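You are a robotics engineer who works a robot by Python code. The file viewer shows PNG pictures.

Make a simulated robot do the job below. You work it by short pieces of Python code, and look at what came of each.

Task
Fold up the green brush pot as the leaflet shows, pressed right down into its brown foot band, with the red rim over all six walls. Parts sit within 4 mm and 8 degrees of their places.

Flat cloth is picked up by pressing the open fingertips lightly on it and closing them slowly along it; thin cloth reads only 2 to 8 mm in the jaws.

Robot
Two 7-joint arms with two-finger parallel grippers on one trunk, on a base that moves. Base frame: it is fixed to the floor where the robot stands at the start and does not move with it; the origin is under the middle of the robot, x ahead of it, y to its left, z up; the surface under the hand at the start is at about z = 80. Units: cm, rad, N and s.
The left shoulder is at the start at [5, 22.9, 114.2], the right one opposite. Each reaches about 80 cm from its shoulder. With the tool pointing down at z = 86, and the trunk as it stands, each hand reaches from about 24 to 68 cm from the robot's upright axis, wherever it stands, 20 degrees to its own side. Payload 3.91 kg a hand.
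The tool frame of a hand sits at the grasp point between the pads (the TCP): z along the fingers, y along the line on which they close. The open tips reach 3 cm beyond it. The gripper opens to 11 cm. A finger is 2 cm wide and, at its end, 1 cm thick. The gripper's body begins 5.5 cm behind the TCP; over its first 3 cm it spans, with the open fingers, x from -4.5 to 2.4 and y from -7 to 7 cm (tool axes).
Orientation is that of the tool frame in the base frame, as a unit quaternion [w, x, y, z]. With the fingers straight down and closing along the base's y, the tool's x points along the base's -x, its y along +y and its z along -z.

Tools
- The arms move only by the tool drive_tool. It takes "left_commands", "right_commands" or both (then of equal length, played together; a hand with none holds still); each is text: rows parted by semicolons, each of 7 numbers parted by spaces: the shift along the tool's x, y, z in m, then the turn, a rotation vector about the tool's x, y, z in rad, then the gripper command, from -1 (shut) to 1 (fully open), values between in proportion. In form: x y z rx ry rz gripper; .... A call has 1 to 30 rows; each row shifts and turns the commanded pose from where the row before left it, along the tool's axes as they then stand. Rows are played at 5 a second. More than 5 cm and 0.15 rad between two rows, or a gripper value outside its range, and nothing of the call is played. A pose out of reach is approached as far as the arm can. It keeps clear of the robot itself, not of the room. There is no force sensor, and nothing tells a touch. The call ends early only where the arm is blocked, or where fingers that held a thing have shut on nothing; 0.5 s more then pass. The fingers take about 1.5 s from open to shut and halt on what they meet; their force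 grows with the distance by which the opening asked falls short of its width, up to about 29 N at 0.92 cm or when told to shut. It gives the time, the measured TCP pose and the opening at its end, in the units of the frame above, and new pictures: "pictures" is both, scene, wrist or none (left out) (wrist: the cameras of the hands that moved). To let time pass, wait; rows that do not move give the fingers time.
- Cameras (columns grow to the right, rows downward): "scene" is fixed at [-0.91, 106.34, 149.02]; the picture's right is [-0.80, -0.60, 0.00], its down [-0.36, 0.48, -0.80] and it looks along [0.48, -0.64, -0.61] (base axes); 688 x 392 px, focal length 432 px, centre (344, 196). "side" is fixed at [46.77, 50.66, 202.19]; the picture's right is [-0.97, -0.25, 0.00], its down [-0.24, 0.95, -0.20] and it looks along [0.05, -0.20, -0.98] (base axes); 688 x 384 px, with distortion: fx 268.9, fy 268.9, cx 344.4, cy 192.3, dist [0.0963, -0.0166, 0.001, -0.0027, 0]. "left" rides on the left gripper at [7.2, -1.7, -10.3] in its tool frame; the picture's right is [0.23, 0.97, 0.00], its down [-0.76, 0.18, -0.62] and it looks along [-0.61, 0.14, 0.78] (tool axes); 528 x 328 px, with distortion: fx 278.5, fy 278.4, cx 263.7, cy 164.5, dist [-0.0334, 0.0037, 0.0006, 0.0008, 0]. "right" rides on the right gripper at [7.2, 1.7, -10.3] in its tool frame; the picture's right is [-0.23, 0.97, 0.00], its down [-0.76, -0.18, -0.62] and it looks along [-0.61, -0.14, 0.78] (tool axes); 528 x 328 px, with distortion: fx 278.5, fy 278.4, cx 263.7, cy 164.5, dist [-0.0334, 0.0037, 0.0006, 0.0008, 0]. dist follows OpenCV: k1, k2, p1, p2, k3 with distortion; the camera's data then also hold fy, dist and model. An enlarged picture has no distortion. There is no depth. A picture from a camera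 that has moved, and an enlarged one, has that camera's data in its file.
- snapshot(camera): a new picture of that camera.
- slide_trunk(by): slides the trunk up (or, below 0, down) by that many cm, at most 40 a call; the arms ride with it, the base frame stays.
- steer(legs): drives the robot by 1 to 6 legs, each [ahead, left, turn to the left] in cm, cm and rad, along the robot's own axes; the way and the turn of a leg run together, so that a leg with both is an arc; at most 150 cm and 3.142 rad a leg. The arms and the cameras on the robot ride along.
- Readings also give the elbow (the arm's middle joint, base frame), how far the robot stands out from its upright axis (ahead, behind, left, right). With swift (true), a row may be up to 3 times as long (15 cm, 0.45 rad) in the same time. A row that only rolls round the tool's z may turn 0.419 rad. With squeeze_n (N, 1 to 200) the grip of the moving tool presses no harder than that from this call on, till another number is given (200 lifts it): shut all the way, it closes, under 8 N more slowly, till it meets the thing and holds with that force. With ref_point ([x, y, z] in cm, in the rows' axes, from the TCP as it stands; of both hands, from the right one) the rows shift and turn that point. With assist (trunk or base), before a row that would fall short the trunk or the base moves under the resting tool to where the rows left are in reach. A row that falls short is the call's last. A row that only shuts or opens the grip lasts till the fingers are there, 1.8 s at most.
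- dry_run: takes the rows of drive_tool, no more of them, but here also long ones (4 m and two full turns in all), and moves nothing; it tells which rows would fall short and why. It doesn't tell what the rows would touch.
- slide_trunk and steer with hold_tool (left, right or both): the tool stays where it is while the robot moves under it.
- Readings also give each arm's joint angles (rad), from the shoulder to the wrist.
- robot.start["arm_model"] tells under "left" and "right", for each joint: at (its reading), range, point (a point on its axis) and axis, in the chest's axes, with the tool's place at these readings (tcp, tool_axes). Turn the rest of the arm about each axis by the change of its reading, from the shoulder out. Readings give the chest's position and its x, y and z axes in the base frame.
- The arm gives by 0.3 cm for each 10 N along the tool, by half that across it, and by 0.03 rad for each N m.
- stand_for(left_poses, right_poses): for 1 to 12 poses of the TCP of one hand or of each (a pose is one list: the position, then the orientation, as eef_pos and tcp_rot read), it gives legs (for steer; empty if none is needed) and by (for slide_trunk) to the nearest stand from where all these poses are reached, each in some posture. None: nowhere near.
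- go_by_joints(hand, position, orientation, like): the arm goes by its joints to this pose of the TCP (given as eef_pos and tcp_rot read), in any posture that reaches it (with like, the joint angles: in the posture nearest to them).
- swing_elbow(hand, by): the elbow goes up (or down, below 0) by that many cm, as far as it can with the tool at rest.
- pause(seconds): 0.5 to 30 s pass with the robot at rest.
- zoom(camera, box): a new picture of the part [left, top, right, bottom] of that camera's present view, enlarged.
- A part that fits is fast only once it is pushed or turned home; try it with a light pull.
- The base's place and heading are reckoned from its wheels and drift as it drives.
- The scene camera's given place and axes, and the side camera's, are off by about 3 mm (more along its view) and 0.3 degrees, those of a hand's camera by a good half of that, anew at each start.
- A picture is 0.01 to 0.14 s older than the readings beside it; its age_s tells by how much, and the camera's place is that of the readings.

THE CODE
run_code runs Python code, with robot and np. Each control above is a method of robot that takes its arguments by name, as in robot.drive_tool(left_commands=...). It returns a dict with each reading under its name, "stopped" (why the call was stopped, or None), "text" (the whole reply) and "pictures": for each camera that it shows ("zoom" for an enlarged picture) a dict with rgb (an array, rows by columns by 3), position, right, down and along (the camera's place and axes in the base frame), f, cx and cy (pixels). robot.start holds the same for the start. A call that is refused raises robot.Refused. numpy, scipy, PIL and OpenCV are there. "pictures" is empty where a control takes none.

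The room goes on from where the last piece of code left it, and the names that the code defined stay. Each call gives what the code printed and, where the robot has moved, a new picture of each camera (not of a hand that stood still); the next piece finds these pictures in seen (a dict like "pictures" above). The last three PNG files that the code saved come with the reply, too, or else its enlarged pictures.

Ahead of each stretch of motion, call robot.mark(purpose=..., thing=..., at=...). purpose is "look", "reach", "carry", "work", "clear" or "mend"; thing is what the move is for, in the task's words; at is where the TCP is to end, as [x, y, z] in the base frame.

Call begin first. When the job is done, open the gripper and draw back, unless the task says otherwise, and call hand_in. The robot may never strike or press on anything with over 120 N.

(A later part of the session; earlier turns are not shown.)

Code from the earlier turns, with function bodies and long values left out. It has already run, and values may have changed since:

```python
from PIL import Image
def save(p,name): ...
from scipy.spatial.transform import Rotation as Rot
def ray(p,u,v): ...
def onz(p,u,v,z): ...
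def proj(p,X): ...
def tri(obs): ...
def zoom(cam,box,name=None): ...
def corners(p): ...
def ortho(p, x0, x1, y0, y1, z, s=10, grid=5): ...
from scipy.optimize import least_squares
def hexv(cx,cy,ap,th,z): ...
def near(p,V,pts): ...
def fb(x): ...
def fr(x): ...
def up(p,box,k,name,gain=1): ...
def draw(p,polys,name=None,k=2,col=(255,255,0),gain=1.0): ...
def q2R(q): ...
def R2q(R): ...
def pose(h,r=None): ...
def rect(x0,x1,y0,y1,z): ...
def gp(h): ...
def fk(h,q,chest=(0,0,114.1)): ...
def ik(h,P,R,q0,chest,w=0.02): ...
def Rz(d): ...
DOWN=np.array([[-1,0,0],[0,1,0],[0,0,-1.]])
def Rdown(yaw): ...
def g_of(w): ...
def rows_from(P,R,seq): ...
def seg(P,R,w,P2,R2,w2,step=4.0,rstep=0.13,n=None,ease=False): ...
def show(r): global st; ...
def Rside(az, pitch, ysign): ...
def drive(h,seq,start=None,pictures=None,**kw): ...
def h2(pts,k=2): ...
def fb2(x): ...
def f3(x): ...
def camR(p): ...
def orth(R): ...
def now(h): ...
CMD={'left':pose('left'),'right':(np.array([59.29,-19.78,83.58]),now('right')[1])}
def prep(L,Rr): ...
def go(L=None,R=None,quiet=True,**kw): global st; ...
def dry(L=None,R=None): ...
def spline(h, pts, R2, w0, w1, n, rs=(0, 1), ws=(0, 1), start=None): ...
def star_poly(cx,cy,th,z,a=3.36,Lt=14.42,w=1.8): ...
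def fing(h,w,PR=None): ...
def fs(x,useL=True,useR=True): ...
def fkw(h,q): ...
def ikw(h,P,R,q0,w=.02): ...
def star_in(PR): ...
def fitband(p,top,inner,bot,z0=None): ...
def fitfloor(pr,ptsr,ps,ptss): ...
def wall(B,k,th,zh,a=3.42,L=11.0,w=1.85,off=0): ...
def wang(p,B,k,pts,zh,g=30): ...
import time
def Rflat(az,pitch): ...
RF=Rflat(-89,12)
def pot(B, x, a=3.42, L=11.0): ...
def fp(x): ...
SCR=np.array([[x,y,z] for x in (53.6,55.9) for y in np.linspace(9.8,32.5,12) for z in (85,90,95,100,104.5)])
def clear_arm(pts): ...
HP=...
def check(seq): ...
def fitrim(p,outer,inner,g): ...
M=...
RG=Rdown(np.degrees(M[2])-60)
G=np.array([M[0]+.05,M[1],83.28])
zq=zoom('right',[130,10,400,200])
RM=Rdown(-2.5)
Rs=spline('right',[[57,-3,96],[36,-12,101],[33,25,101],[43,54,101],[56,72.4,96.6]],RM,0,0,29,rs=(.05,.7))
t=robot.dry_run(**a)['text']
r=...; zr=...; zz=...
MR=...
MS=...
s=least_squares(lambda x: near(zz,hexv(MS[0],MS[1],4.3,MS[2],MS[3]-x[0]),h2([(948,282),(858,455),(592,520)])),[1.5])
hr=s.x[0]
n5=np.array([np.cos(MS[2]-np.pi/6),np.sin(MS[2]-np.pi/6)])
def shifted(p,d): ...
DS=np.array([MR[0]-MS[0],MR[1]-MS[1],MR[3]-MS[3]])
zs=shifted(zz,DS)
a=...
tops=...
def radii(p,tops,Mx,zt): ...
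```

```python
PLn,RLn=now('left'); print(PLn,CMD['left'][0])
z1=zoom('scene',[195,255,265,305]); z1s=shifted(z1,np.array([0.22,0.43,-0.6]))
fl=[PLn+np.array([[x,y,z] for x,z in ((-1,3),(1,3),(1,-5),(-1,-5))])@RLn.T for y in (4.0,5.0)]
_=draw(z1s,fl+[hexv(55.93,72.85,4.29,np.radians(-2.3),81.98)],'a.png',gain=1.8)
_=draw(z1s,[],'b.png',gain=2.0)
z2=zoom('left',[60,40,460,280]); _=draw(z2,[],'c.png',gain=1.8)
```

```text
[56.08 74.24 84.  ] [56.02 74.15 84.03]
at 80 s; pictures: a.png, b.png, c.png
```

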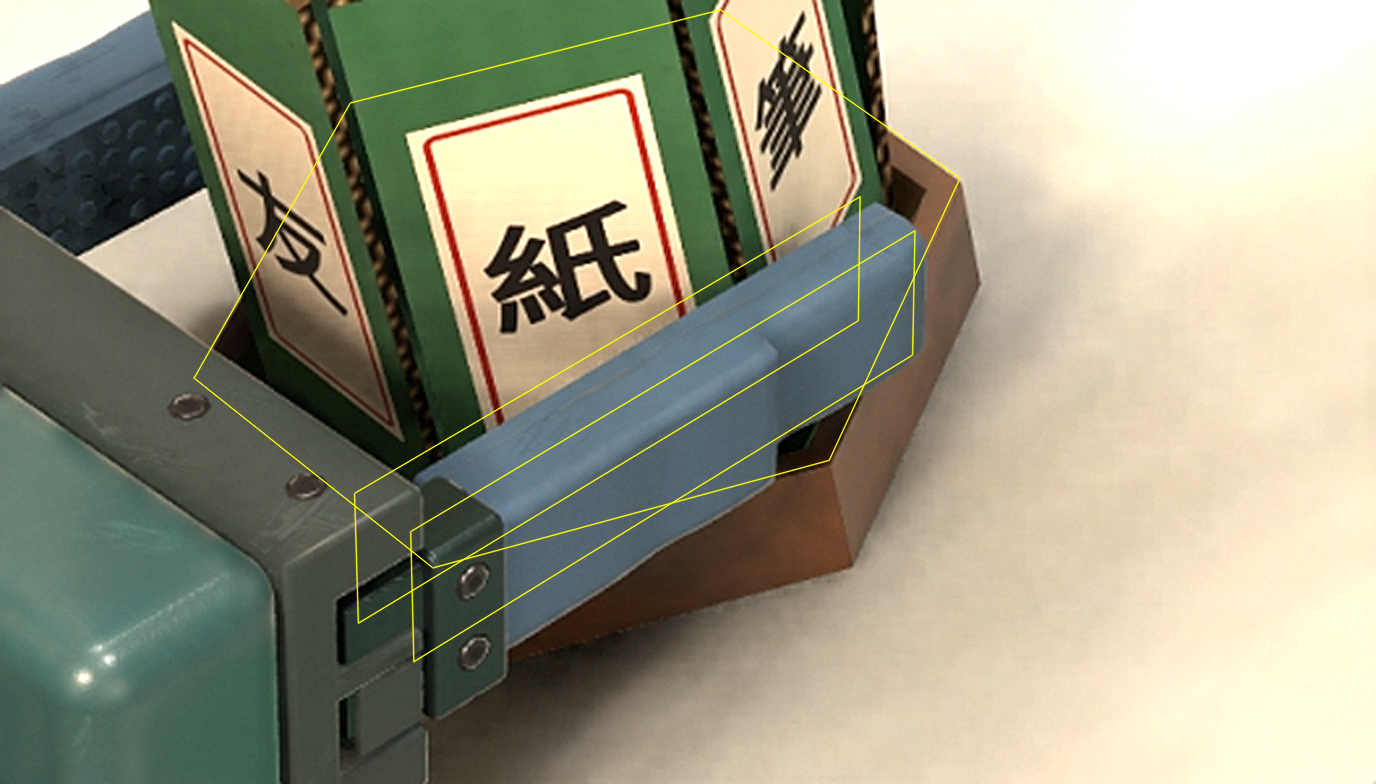

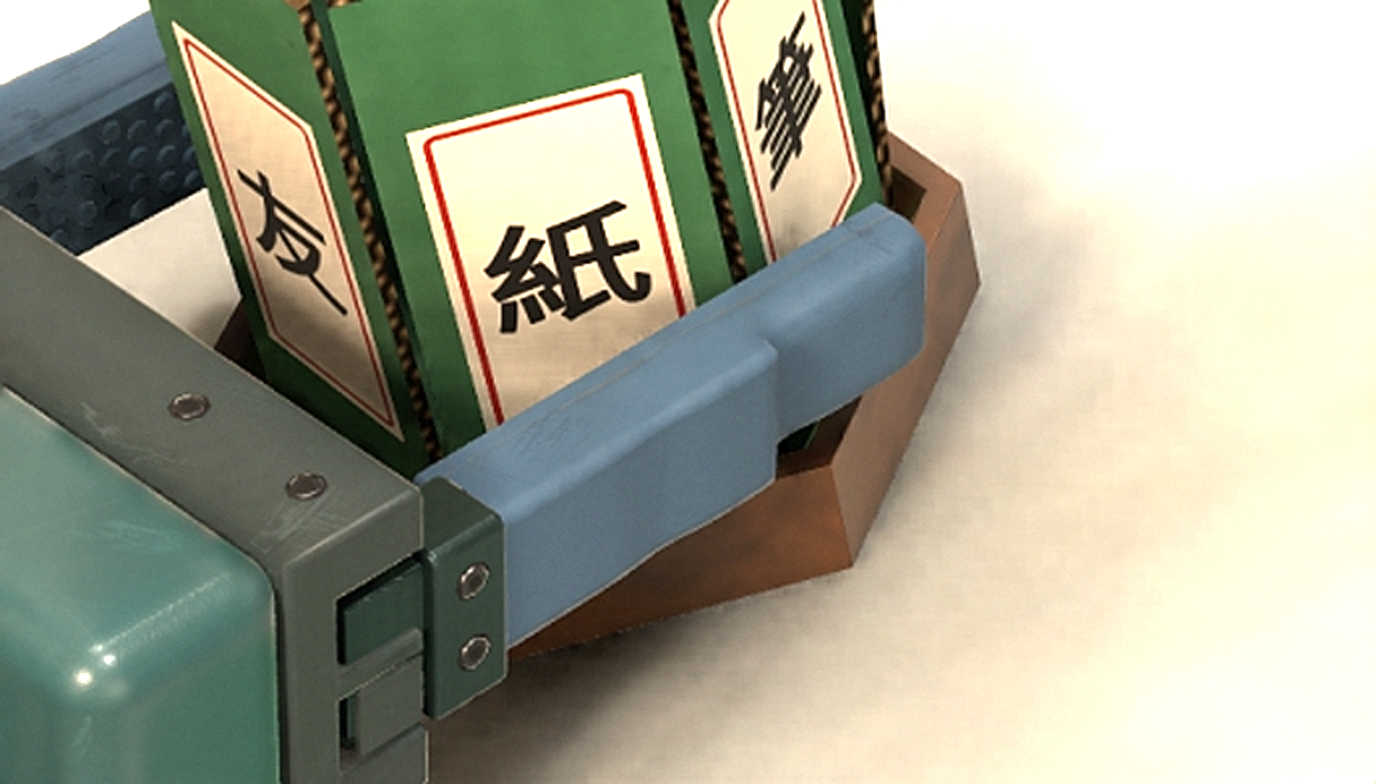

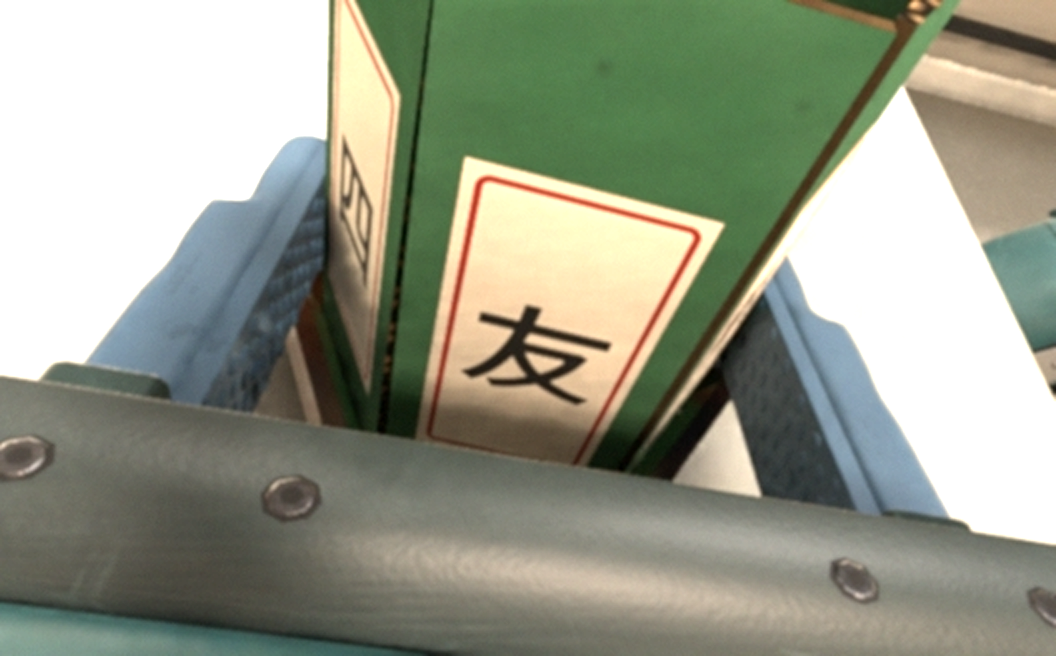

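```python
P0,R0=CMD['right']; OFFB=R0.T@(np.array([56.05,72.17,93.29])-P0)
PC=np.array([55.865,72.89,91.17]); RZ=Rz(-2.4)
def rimpose(dx,dy,dz,al):
    R=RZ@Rot.from_euler('x',al,degrees=True).as_matrix()@DOWN
    return (PC+RZ@np.array([dx,dy,dz])-R@OFFB,R,0)
pre=rimpose(0,-.62,.8,5.5)
Rs=seg(P0,R0,0,pre[0],pre[1],0,n=4)
PLf=CMD['left'][0].copy()
Ls=[(PLf+[0,0,-d],RF,8.0) for d in (.2,.4,.55,.68)]
a,_=prep(Ls,Rs+[rimpose(0,-.62,-.05,5.5),rimpose(0,0,-.05,5.5),rimpose(0,0,-1.3,0)]); t=robot.dry_run(**a)['text']; print(t)
if 'short' not in t:
    robot.mark(purpose='carry',thing='red rim',at=[float(v) for v in rimpose(0,0,-1.22,0)[0]])
    r=go(Ls,Rs)
    time.sleep(.6); print(now('left')[0],now('right')[0])
    zz=zoom('scene',[175,205,255,285]); _=draw(zz,[],'a.png',gain=1.8)
    zr=zoom('right',[130,10,400,210]); _=draw(zr,[],'b.png',gain=1.6)
    z1=zoom('scene',[195,255,265,305]); _=draw(shifted(z1,np.array([0.22,0.43,-0.6])),fl+[hexv(55.93,72.85,4.29,np.radians(-2.3),81.98)],'c.png',gain=1.8,k=1)
```

```text
every row is in reach
left t 81.0 pos [56.02 74.26 83.63] err [0.   0.11 0.28] [-0.52 -0.01  0.15] open 7.99 q [0.344, 0.817, -0.613, 1.473, 2.304, -1.176, 1.456]
right t 81.0 pos [55.73 72.31 95.25] err [-0.05  0.13 -0.04] [0.01 0.22 0.12] open 8.59 q [1.696, -0.208, -1.738, 1.182, -1.358, 1.347, -1.758]
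[56.04 74.31 83.51] [55.7  72.22 95.05]
at 81 s; pictures: scene, right, left, side, a.png, b.png, c.png
```

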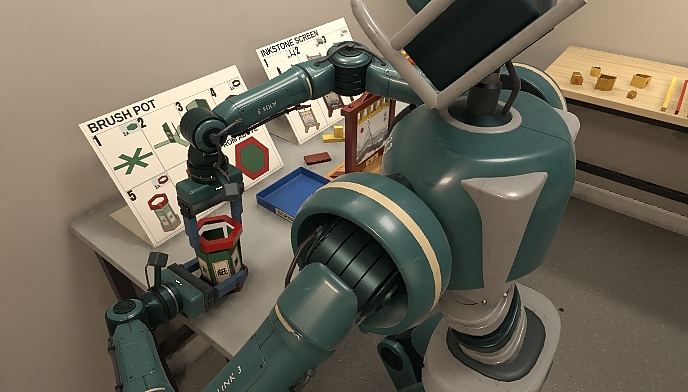

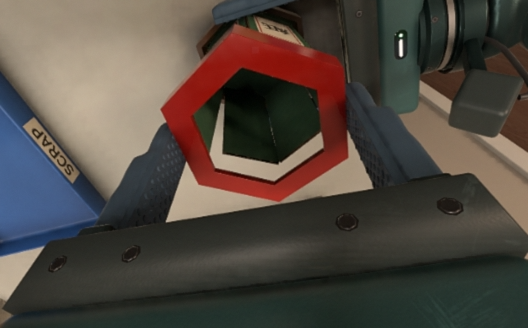

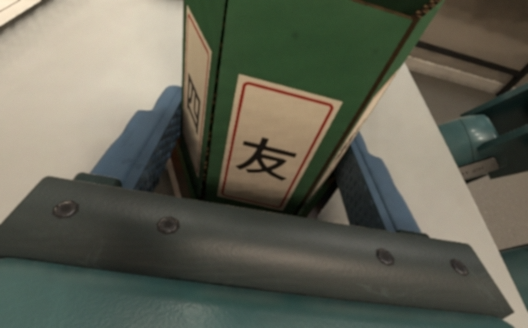

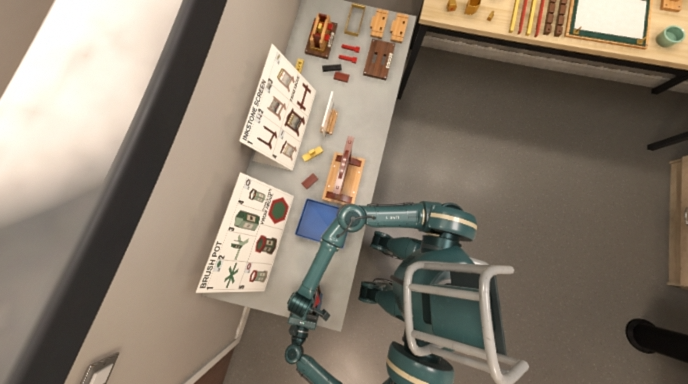

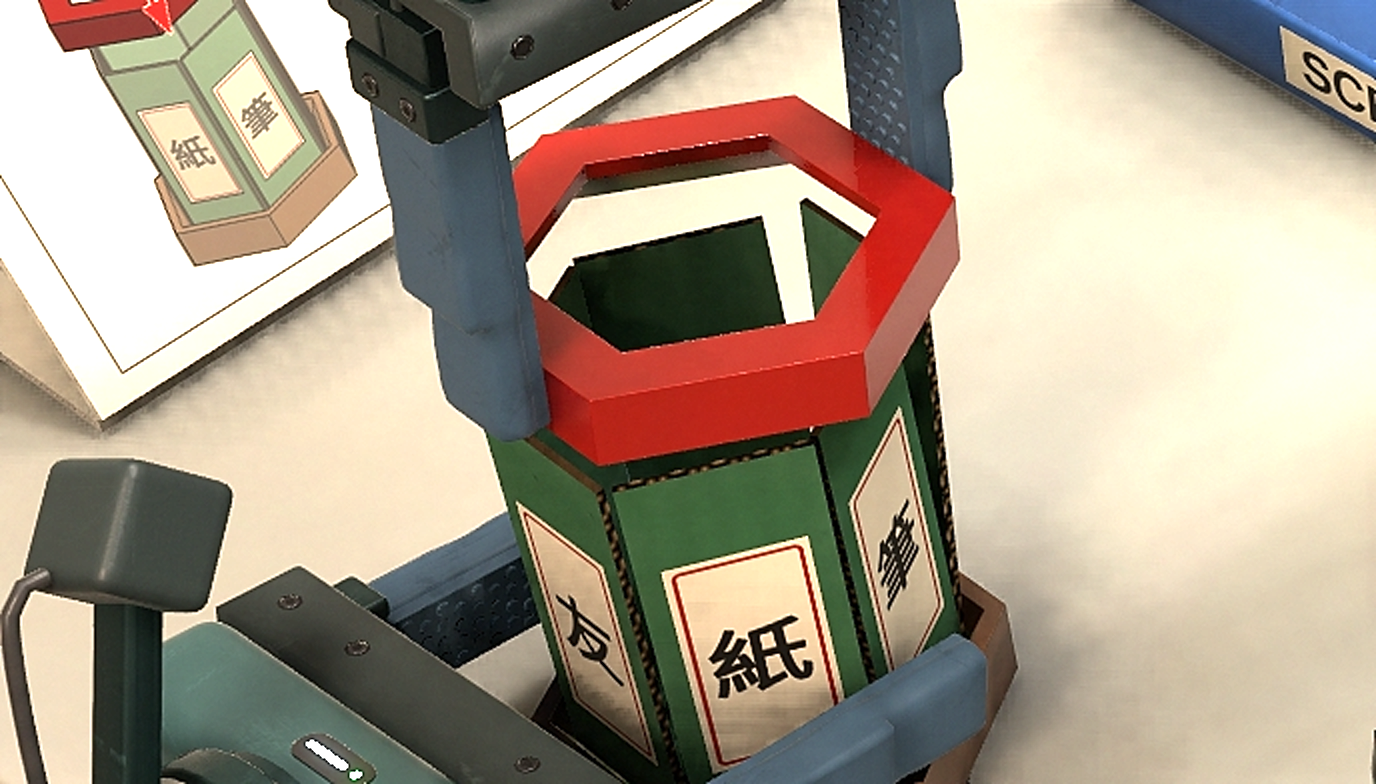

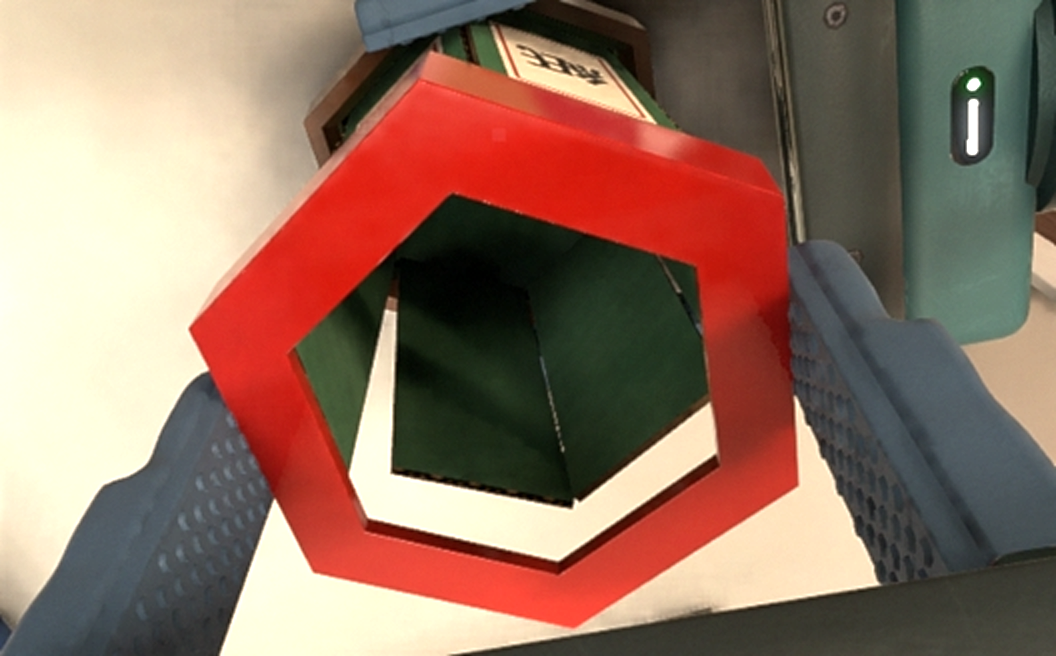

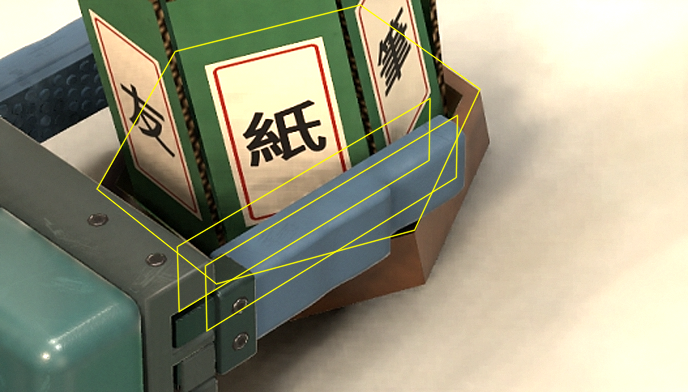

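```python
def rimnow(zs,outer,inner,bot):
    Pn,Rn=now('right'); B=Pn+Rn@(R0.T@(np.array([56.05,72.17,93.29])-np.array([55.89,72.37,96.51]))); Rr=Rn@DOWN.T
    def f(x):
        o=B+x; r=near(zs,hexv(0,0,4.3,0,1.52)@Rr.T+o,h2(outer))+near(zs,hexv(0,0,3.06,0,1.52)@Rr.T+o,h2(inner))+near(zs,hexv(0,0,4.3,0,0)@Rr.T+o,h2(bot))
        return r+[x[2]*5]
    s=least_squares(f,[0,0,0]); print('rim by arm',B,'by scene',B+s.x,np.abs(s.fun).max()); return B,B+s.x
zs=shifted(zz,DS)
Ba,Bs=rimnow(zs,[(795,95),(953,197),(863,351),(593,402),(541,135)],[(770,135),(880,215),(815,321),(622,352),(585,166)],[(959,258),(868,417),(601,465)])
tops={1:[(604,492)],2:[(617,488),(811,440)],4:[(803,199)],5:[(573,259),(760,217)],0:[(571,266)]}
radii(zs,tops,[Bs[0],Bs[1],np.radians(-2.4)],91.17); print()
radii(zr,{5:[(393,472),(573,504)],0:[(579,497),(708,397)]},[Ba[0],Ba[1],np.radians(-2.4)],91.17)
print('pot-centred'); radii(zs,tops,[PC[0],PC[1],np.radians(-2.4)],91.17)
zs2=shifted(zs,Ba-Bs)
for a,b in (((393,472),(760,217)),((573,504),(573,259))): print(tri([(zr,*h2([a])[0]),(zs2,*h2([b])[0])]))
```

```text
rim by arm [55.85 72.32 91.83] by scene [55.98 72.27 91.83] 0.09358721467695962
0 r [3.51] lat [-1.25]
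1 r [4.16] lat [2.14]
2 r [3.92 3.91] lat [-2.29  1.36]
4 r [3.61] lat [1.69]
5 r [3.05 3.01] lat [ 2.36 -1.37]

0 r [3.4  3.43] lat [-1.34  1.87]
5 r [3.11 3.05] lat [-1.44  2.21]
pot-centred
0 r [3.33] lat [-1.86]
1 r [3.55] lat [2.]
2 r [3.48 3.48] lat [-1.83  1.82]
4 r [4.22] lat [1.83]
5 r [3.48 3.44] lat [ 1.9  -1.83]
(array([57.87, 69.39, 90.95]), [0.020536258997281023, 0.020536258997294762])
(array([59.82, 72.56, 90.98]), [0.04950630040640582, 0.04950630040640524])
at 81 s; pictures: none, as the robot has not moved
```

```python
robot.mark(purpose='work',thing='red rim, set over all six walls',at=[float(v) for v in rimpose(0,0,-1.22,0)[0]])
r=go(R=[rimpose(-.03,-.55,.4,5.5),rimpose(-.05,-.5,.1,5.5),rimpose(-.05,-.35,0,5.5),rimpose(-.05,-.12,0,5.5),rimpose(-.05,.08,0,5.5)])
time.sleep(.6); print(now('left')[0],now('right')[0])
zz=zoom('scene',[175,205,255,285]); _=draw(zz,[],'a.png',gain=1.8)
zr=zoom('right',[130,10,400,210]); _=draw(zr,[],'b.png',gain=1.8)
zl=zoom('left',[260,0,528,120]); _=draw(zl,[],'c.png',gain=1.6,k=1)
```

```text
right t 82.3 pos [55.79 72.99 94.49] err [0.04 0.11 0.  ] [-0.11  0.23  0.12] open 8.59 q [1.682, -0.236, -1.747, 1.148, -1.365, 1.342, -1.763]
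[56.04 74.31 83.5 ] [55.51 72.88 94.55]
at 82 s; pictures: scene, right, side, a.png, b.png, c.png
```

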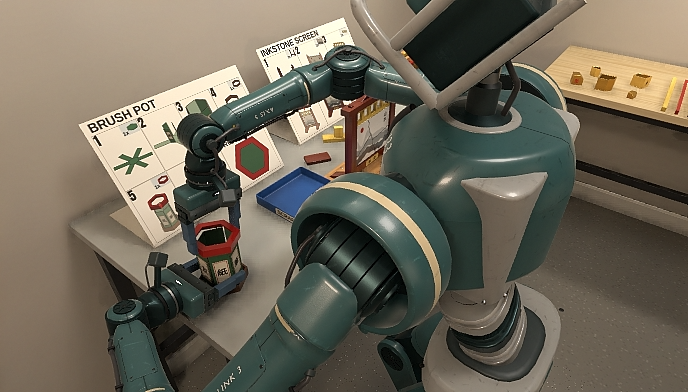

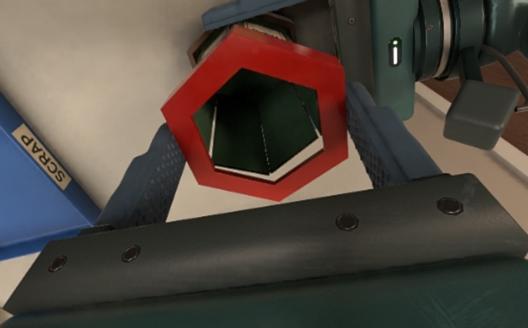

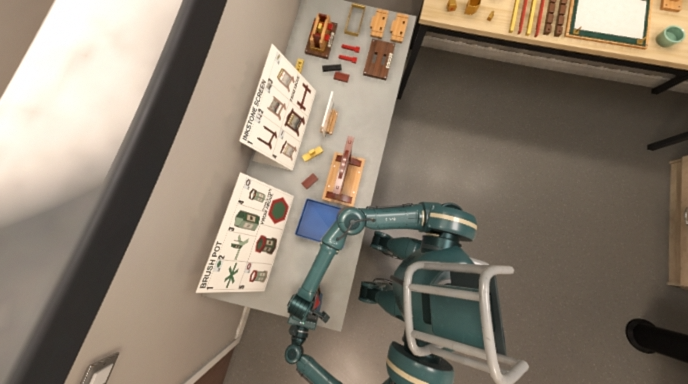

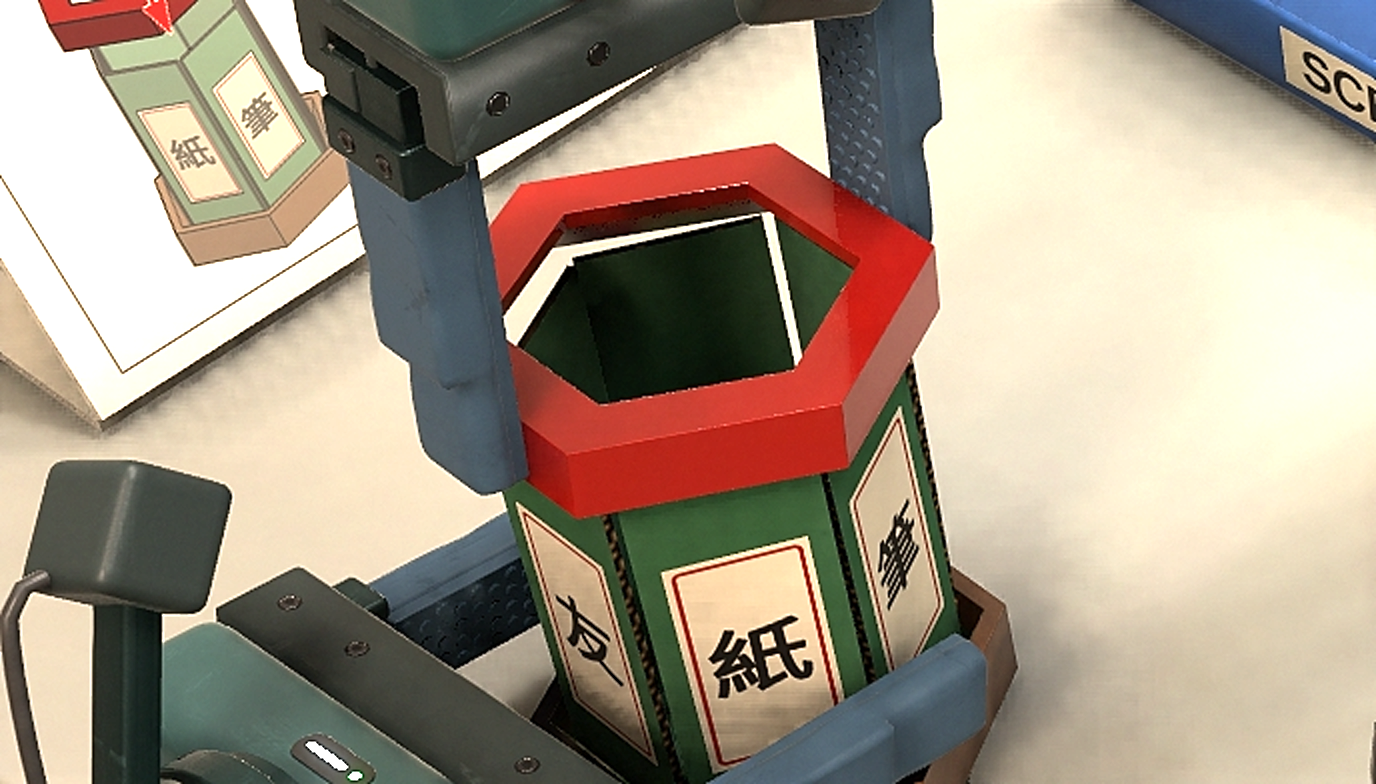

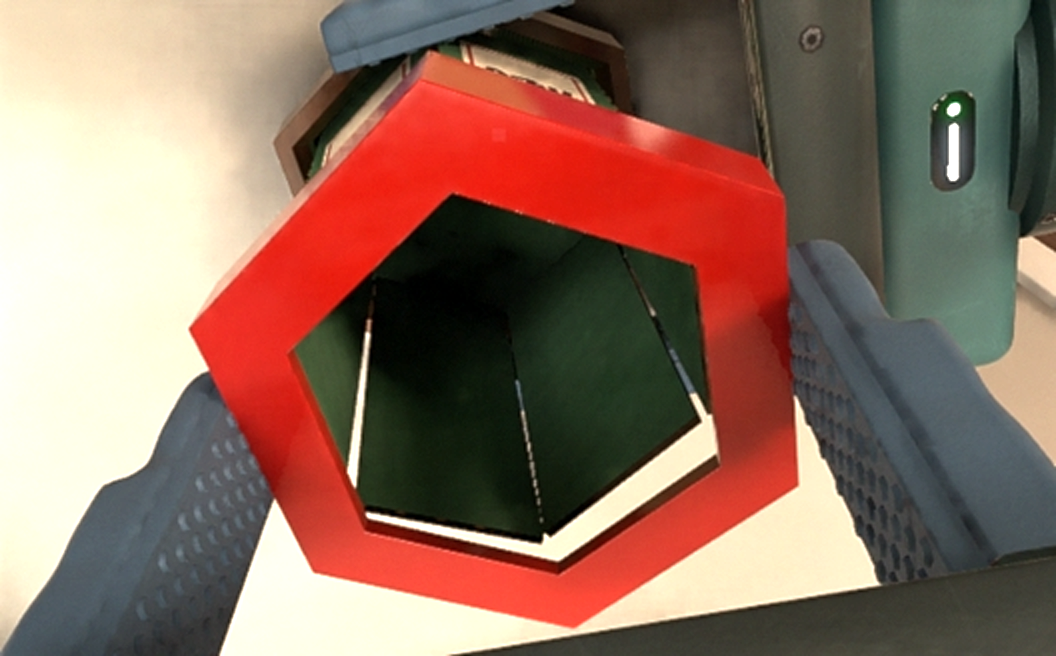

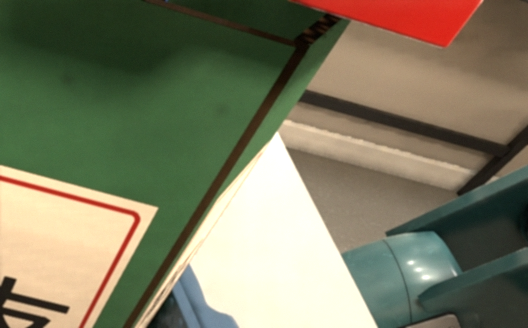

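```python
r=go(R=[rimpose(-.02,.05,-.15,3.7),rimpose(0,.02,-.3,1.8),rimpose(0,0,-.5,0),rimpose(0,0,-.75,0),rimpose(0,0,-1.0,0),rimpose(0,0,-1.2,0),rimpose(0,0,-1.35,0)])
time.sleep(.6); print(now('left')[0],now('right')[0],CMD['right'][0])
zz=zoom('scene',[175,205,255,285]); _=draw(zz,[],'a.png',gain=1.8)
zr=zoom('right',[130,10,400,210]); _=draw(zr,[],'b.png',gain=2.2)
zl=zoom('left',[130,0,528,200]); _=draw(zl,[],'c.png',gain=1.6,k=1)
```

```text
right t 84.0 pos [55.77 73.11 93.03] err [-0.04 -0.01 -0.1 ] [ 0.23 -0.   -0.12] open 8.59 q [1.67, -0.314, -1.785, 1.045, -1.365, 1.405, -1.785]
[56.04 74.31 83.5 ] [55.68 73.17 93.09] [55.81 73.12 93.13]
at 84 s; pictures: scene, right, side, a.png, b.png, c.png
```

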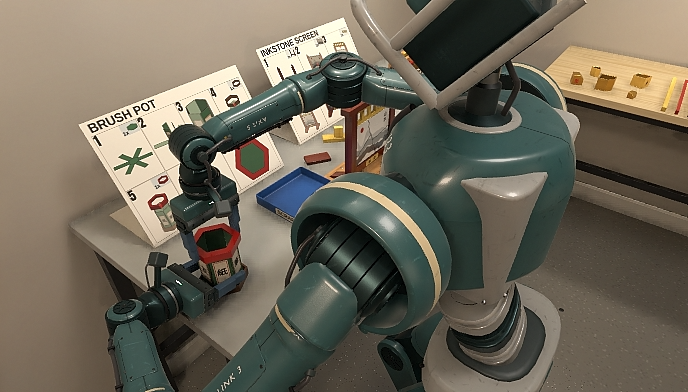

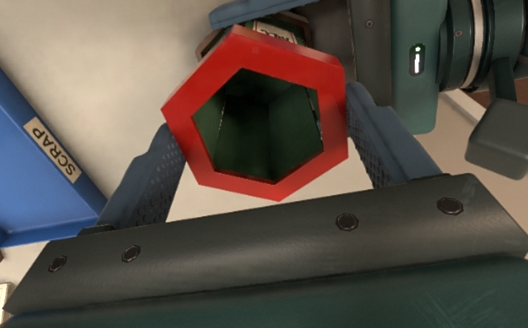

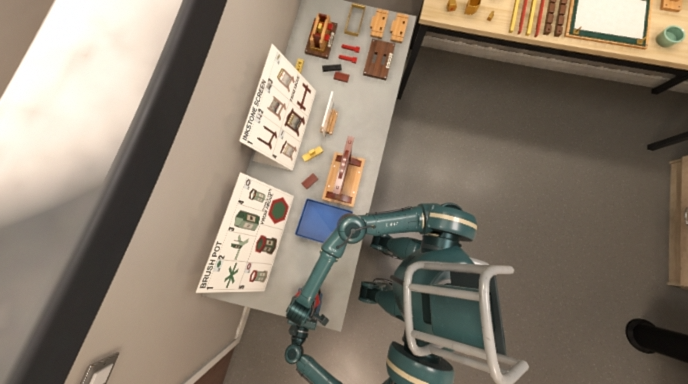

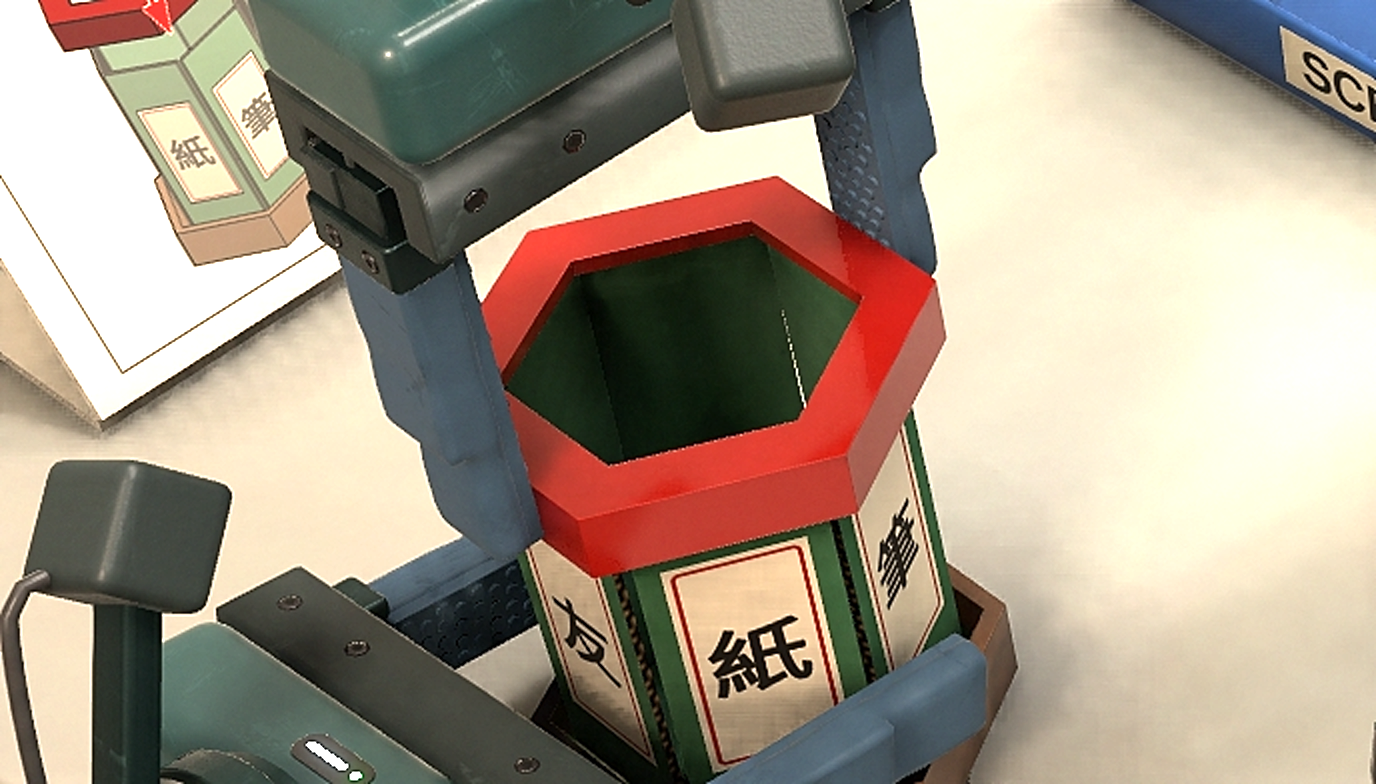

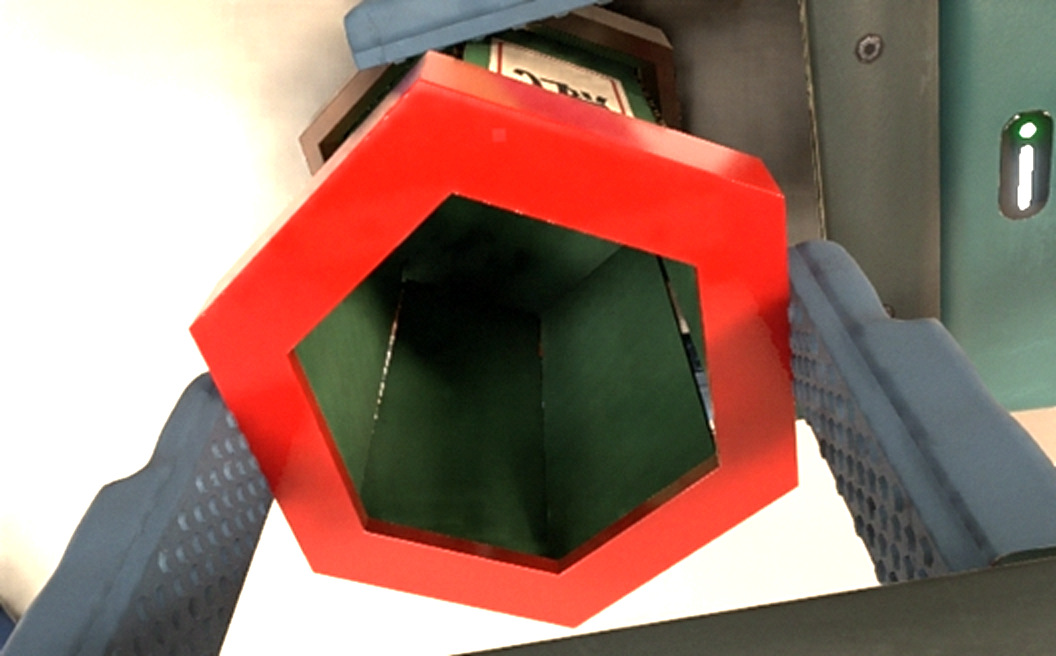

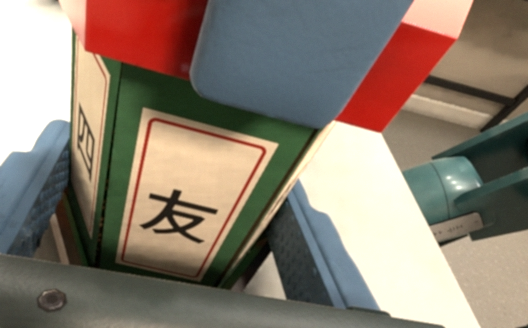

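```python
robot.mark(purpose='work',thing='red rim, pressed home',at=[55.8,73.1,93.0])
r=go(R=[rimpose(0,0,d,0) for d in (-1.6,-1.8,-2.0,-2.15)])
time.sleep(.6); print(now('left')[0],now('right')[0],CMD['right'][0])
zz=zoom('scene',[175,205,255,285]); _=draw(zz,[],'a.png',gain=1.8)
zr=zoom('right',[130,10,400,210]); _=draw(zr,[],'b.png',gain=2.2)
```

```text
right t 84.9 pos [55.84 73.24 93.02] err [0.03 0.12 0.69] [ 0.11 -0.35 -0.01] open 8.53 q [1.667, -0.316, -1.787, 1.044, -1.368, 1.405, -1.785]
[56.04 74.31 83.51] [55.83 73.23 93.09] [55.81 73.12 92.33]
at 85 s; pictures: scene, side, a.png, b.png
```

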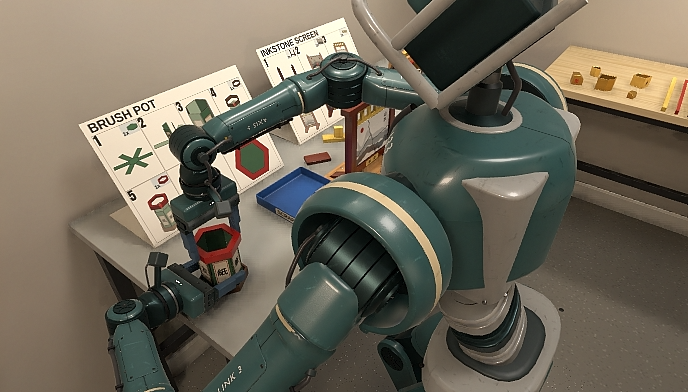

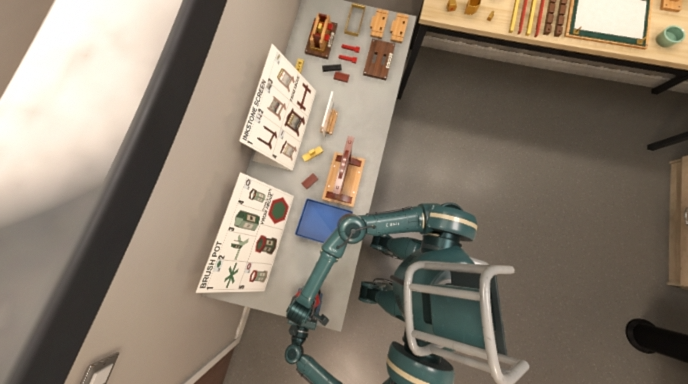

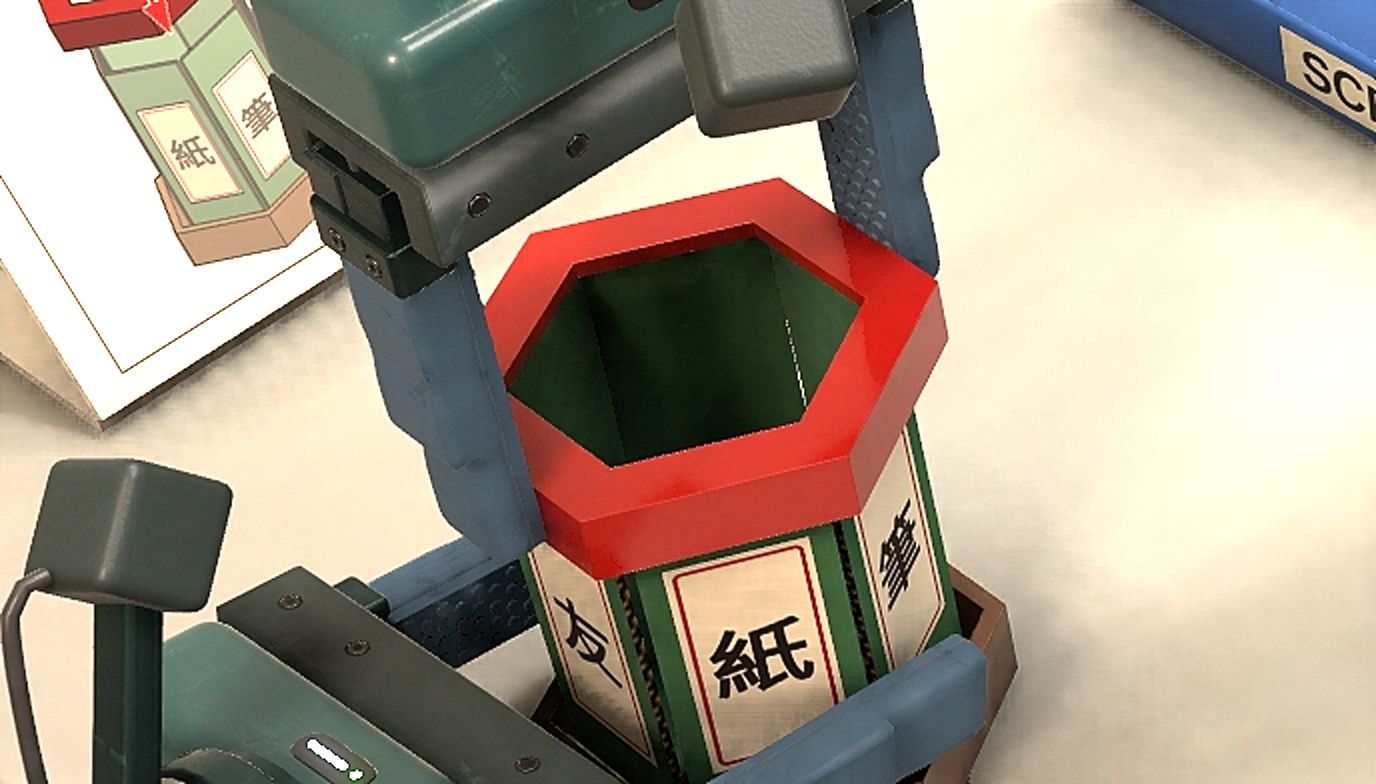

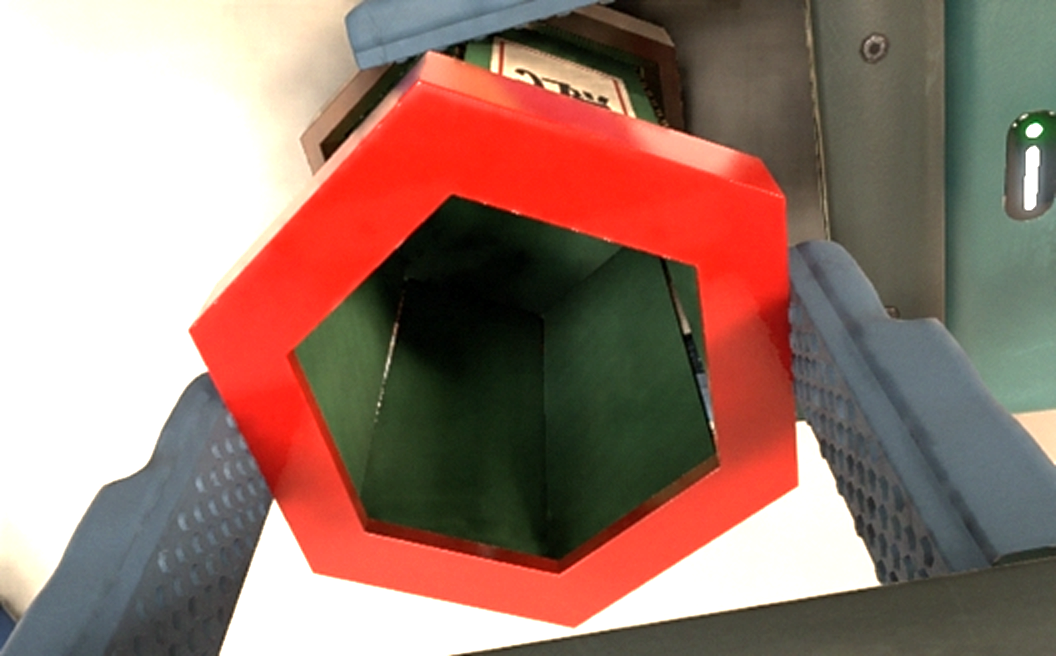

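```python
PLf=CMD['left'][0].copy()
robot.mark(purpose='clear',thing='green brush pot',at=[55.5,94,88.5])
Ls=[(PLf+[0,0,.35],RF,8.8),(PLf+[0,.1,.8],RF,10.2)]
Ls+=spline('left',[[55.5,94,88.5]],Rflat(-89,4),10.2,11,7,ws=(0,.3),rs=(.3,1),start=(Ls[-1][0],RF))
a,_=prep(Ls,None); t=robot.dry_run(**a)['text']; print(t)
if 'short' not in t:
    r=go(Ls); time.sleep(.4)
    zA=zoom('scene',[185,215,265,305]); lA=zoom('left',[170,0,370,140])
    robot.mark(purpose='work',thing='red rim, tried with a light pull',at=[55.8,73.1,93.6])
    r=go(R=[rimpose(0,0,d,0) for d in (-1.7,-1.35,-1.1,-0.85)]); time.sleep(.6)
    zB=zoom('scene',[185,215,265,305]); lB=zoom('left',[170,0,370,140]); print(now('right')[0])
    Image.fromarray(np.hstack([draw(p,[],gain=1.6)[:,350:1050] for p in (zA,zB)])).save('a.png')
    Image.fromarray(np.hstack([draw(p,[],gain=1.4)[:,180:880] for p in (lA,lB)])).save('b.png')
```

```text
every row is in reach
left t 87.2 pos [55.25 94.12 88.6 ] err [-0.25  0.12  0.1 ] [-0.22 -0.04  0.15] open 10.99 q [0.386, 0.976, -0.426, 1.019, 2.534, -1.754, 1.302]
right t 88.3 pos [55.67 73.15 93.59] err [-0.14  0.03 -0.04] [ 0.23 -0.   -0.01] open 8.58 q [1.676, -0.312, -1.778, 1.051, -1.361, 1.412, -1.785]
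[55.75 73.13 93.55]
at 88 s; pictures: scene, right, left, side, a.png, b.png
```

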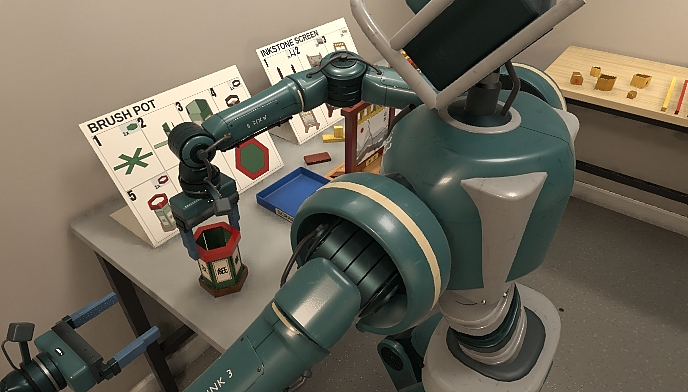

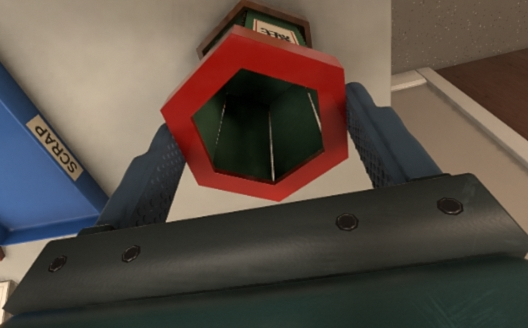

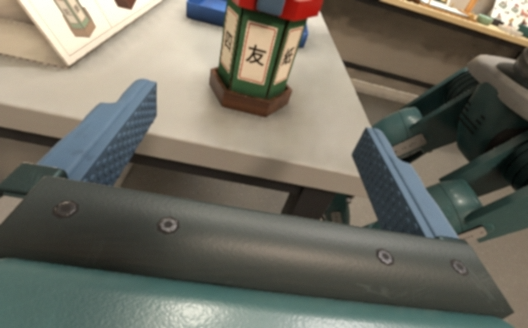

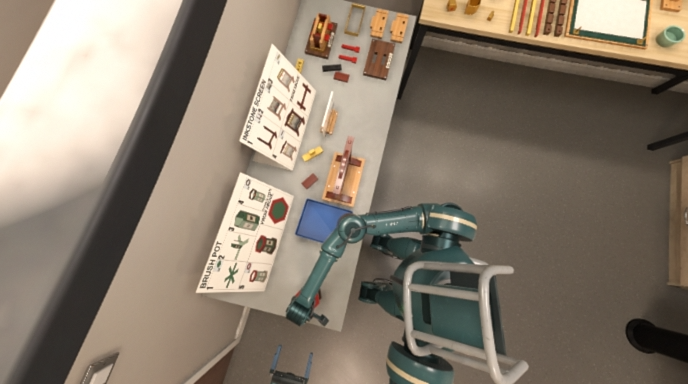

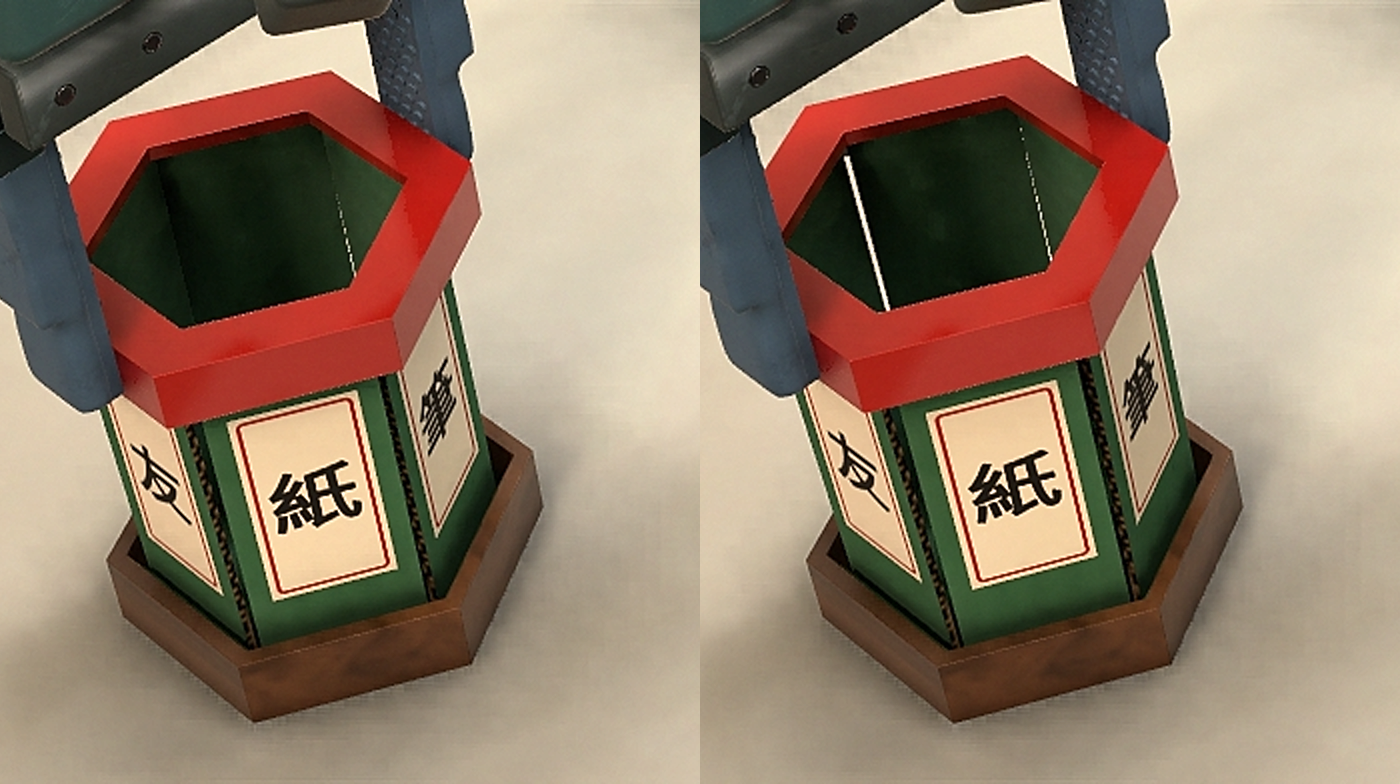

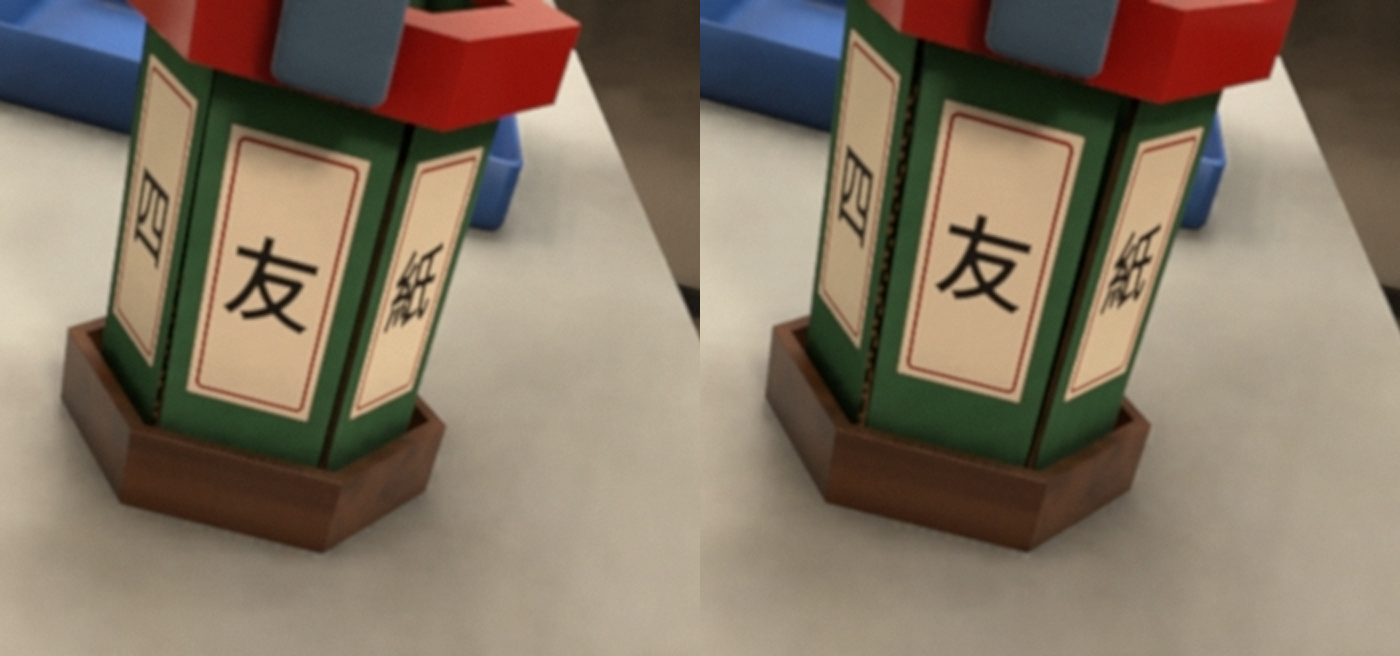

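```python
robot.mark(purpose='work',thing='green brush pot and red rim, pressed home',at=[55.8,73.1,93.0])
r=go(R=[rimpose(0,0,d,0) for d in (-1.1,-1.35,-1.65,-1.95,-2.25,-2.5,-2.65)],squeeze_n=200); time.sleep(.6)
print(now('right')[0],CMD['right'][0])
zC=zoom('scene',[185,215,265,305]); lC=zoom('left',[170,0,370,140])
Image.fromarray(np.hstack([draw(p,[],gain=1.6)[:,350:1050] for p in (zA,zC)])).save('a.png')
Image.fromarray(np.hstack([draw(p,[],gain=1.4)[:,180:880] for p in (lA,lC)])).save('b.png')
```

```text
right t 89.9 pos [55.79 73.11 92.94] err [-0.02 -0.01  1.11] [ 0.23 -0.12  0.11] open 8.61 q [1.662, -0.316, -1.787, 1.042, -1.372, 1.4, -1.787]
[55.68 73.2  92.83] [55.81 73.12 91.83]
at 90 s; pictures: scene, right, side, a.png, b.png
```

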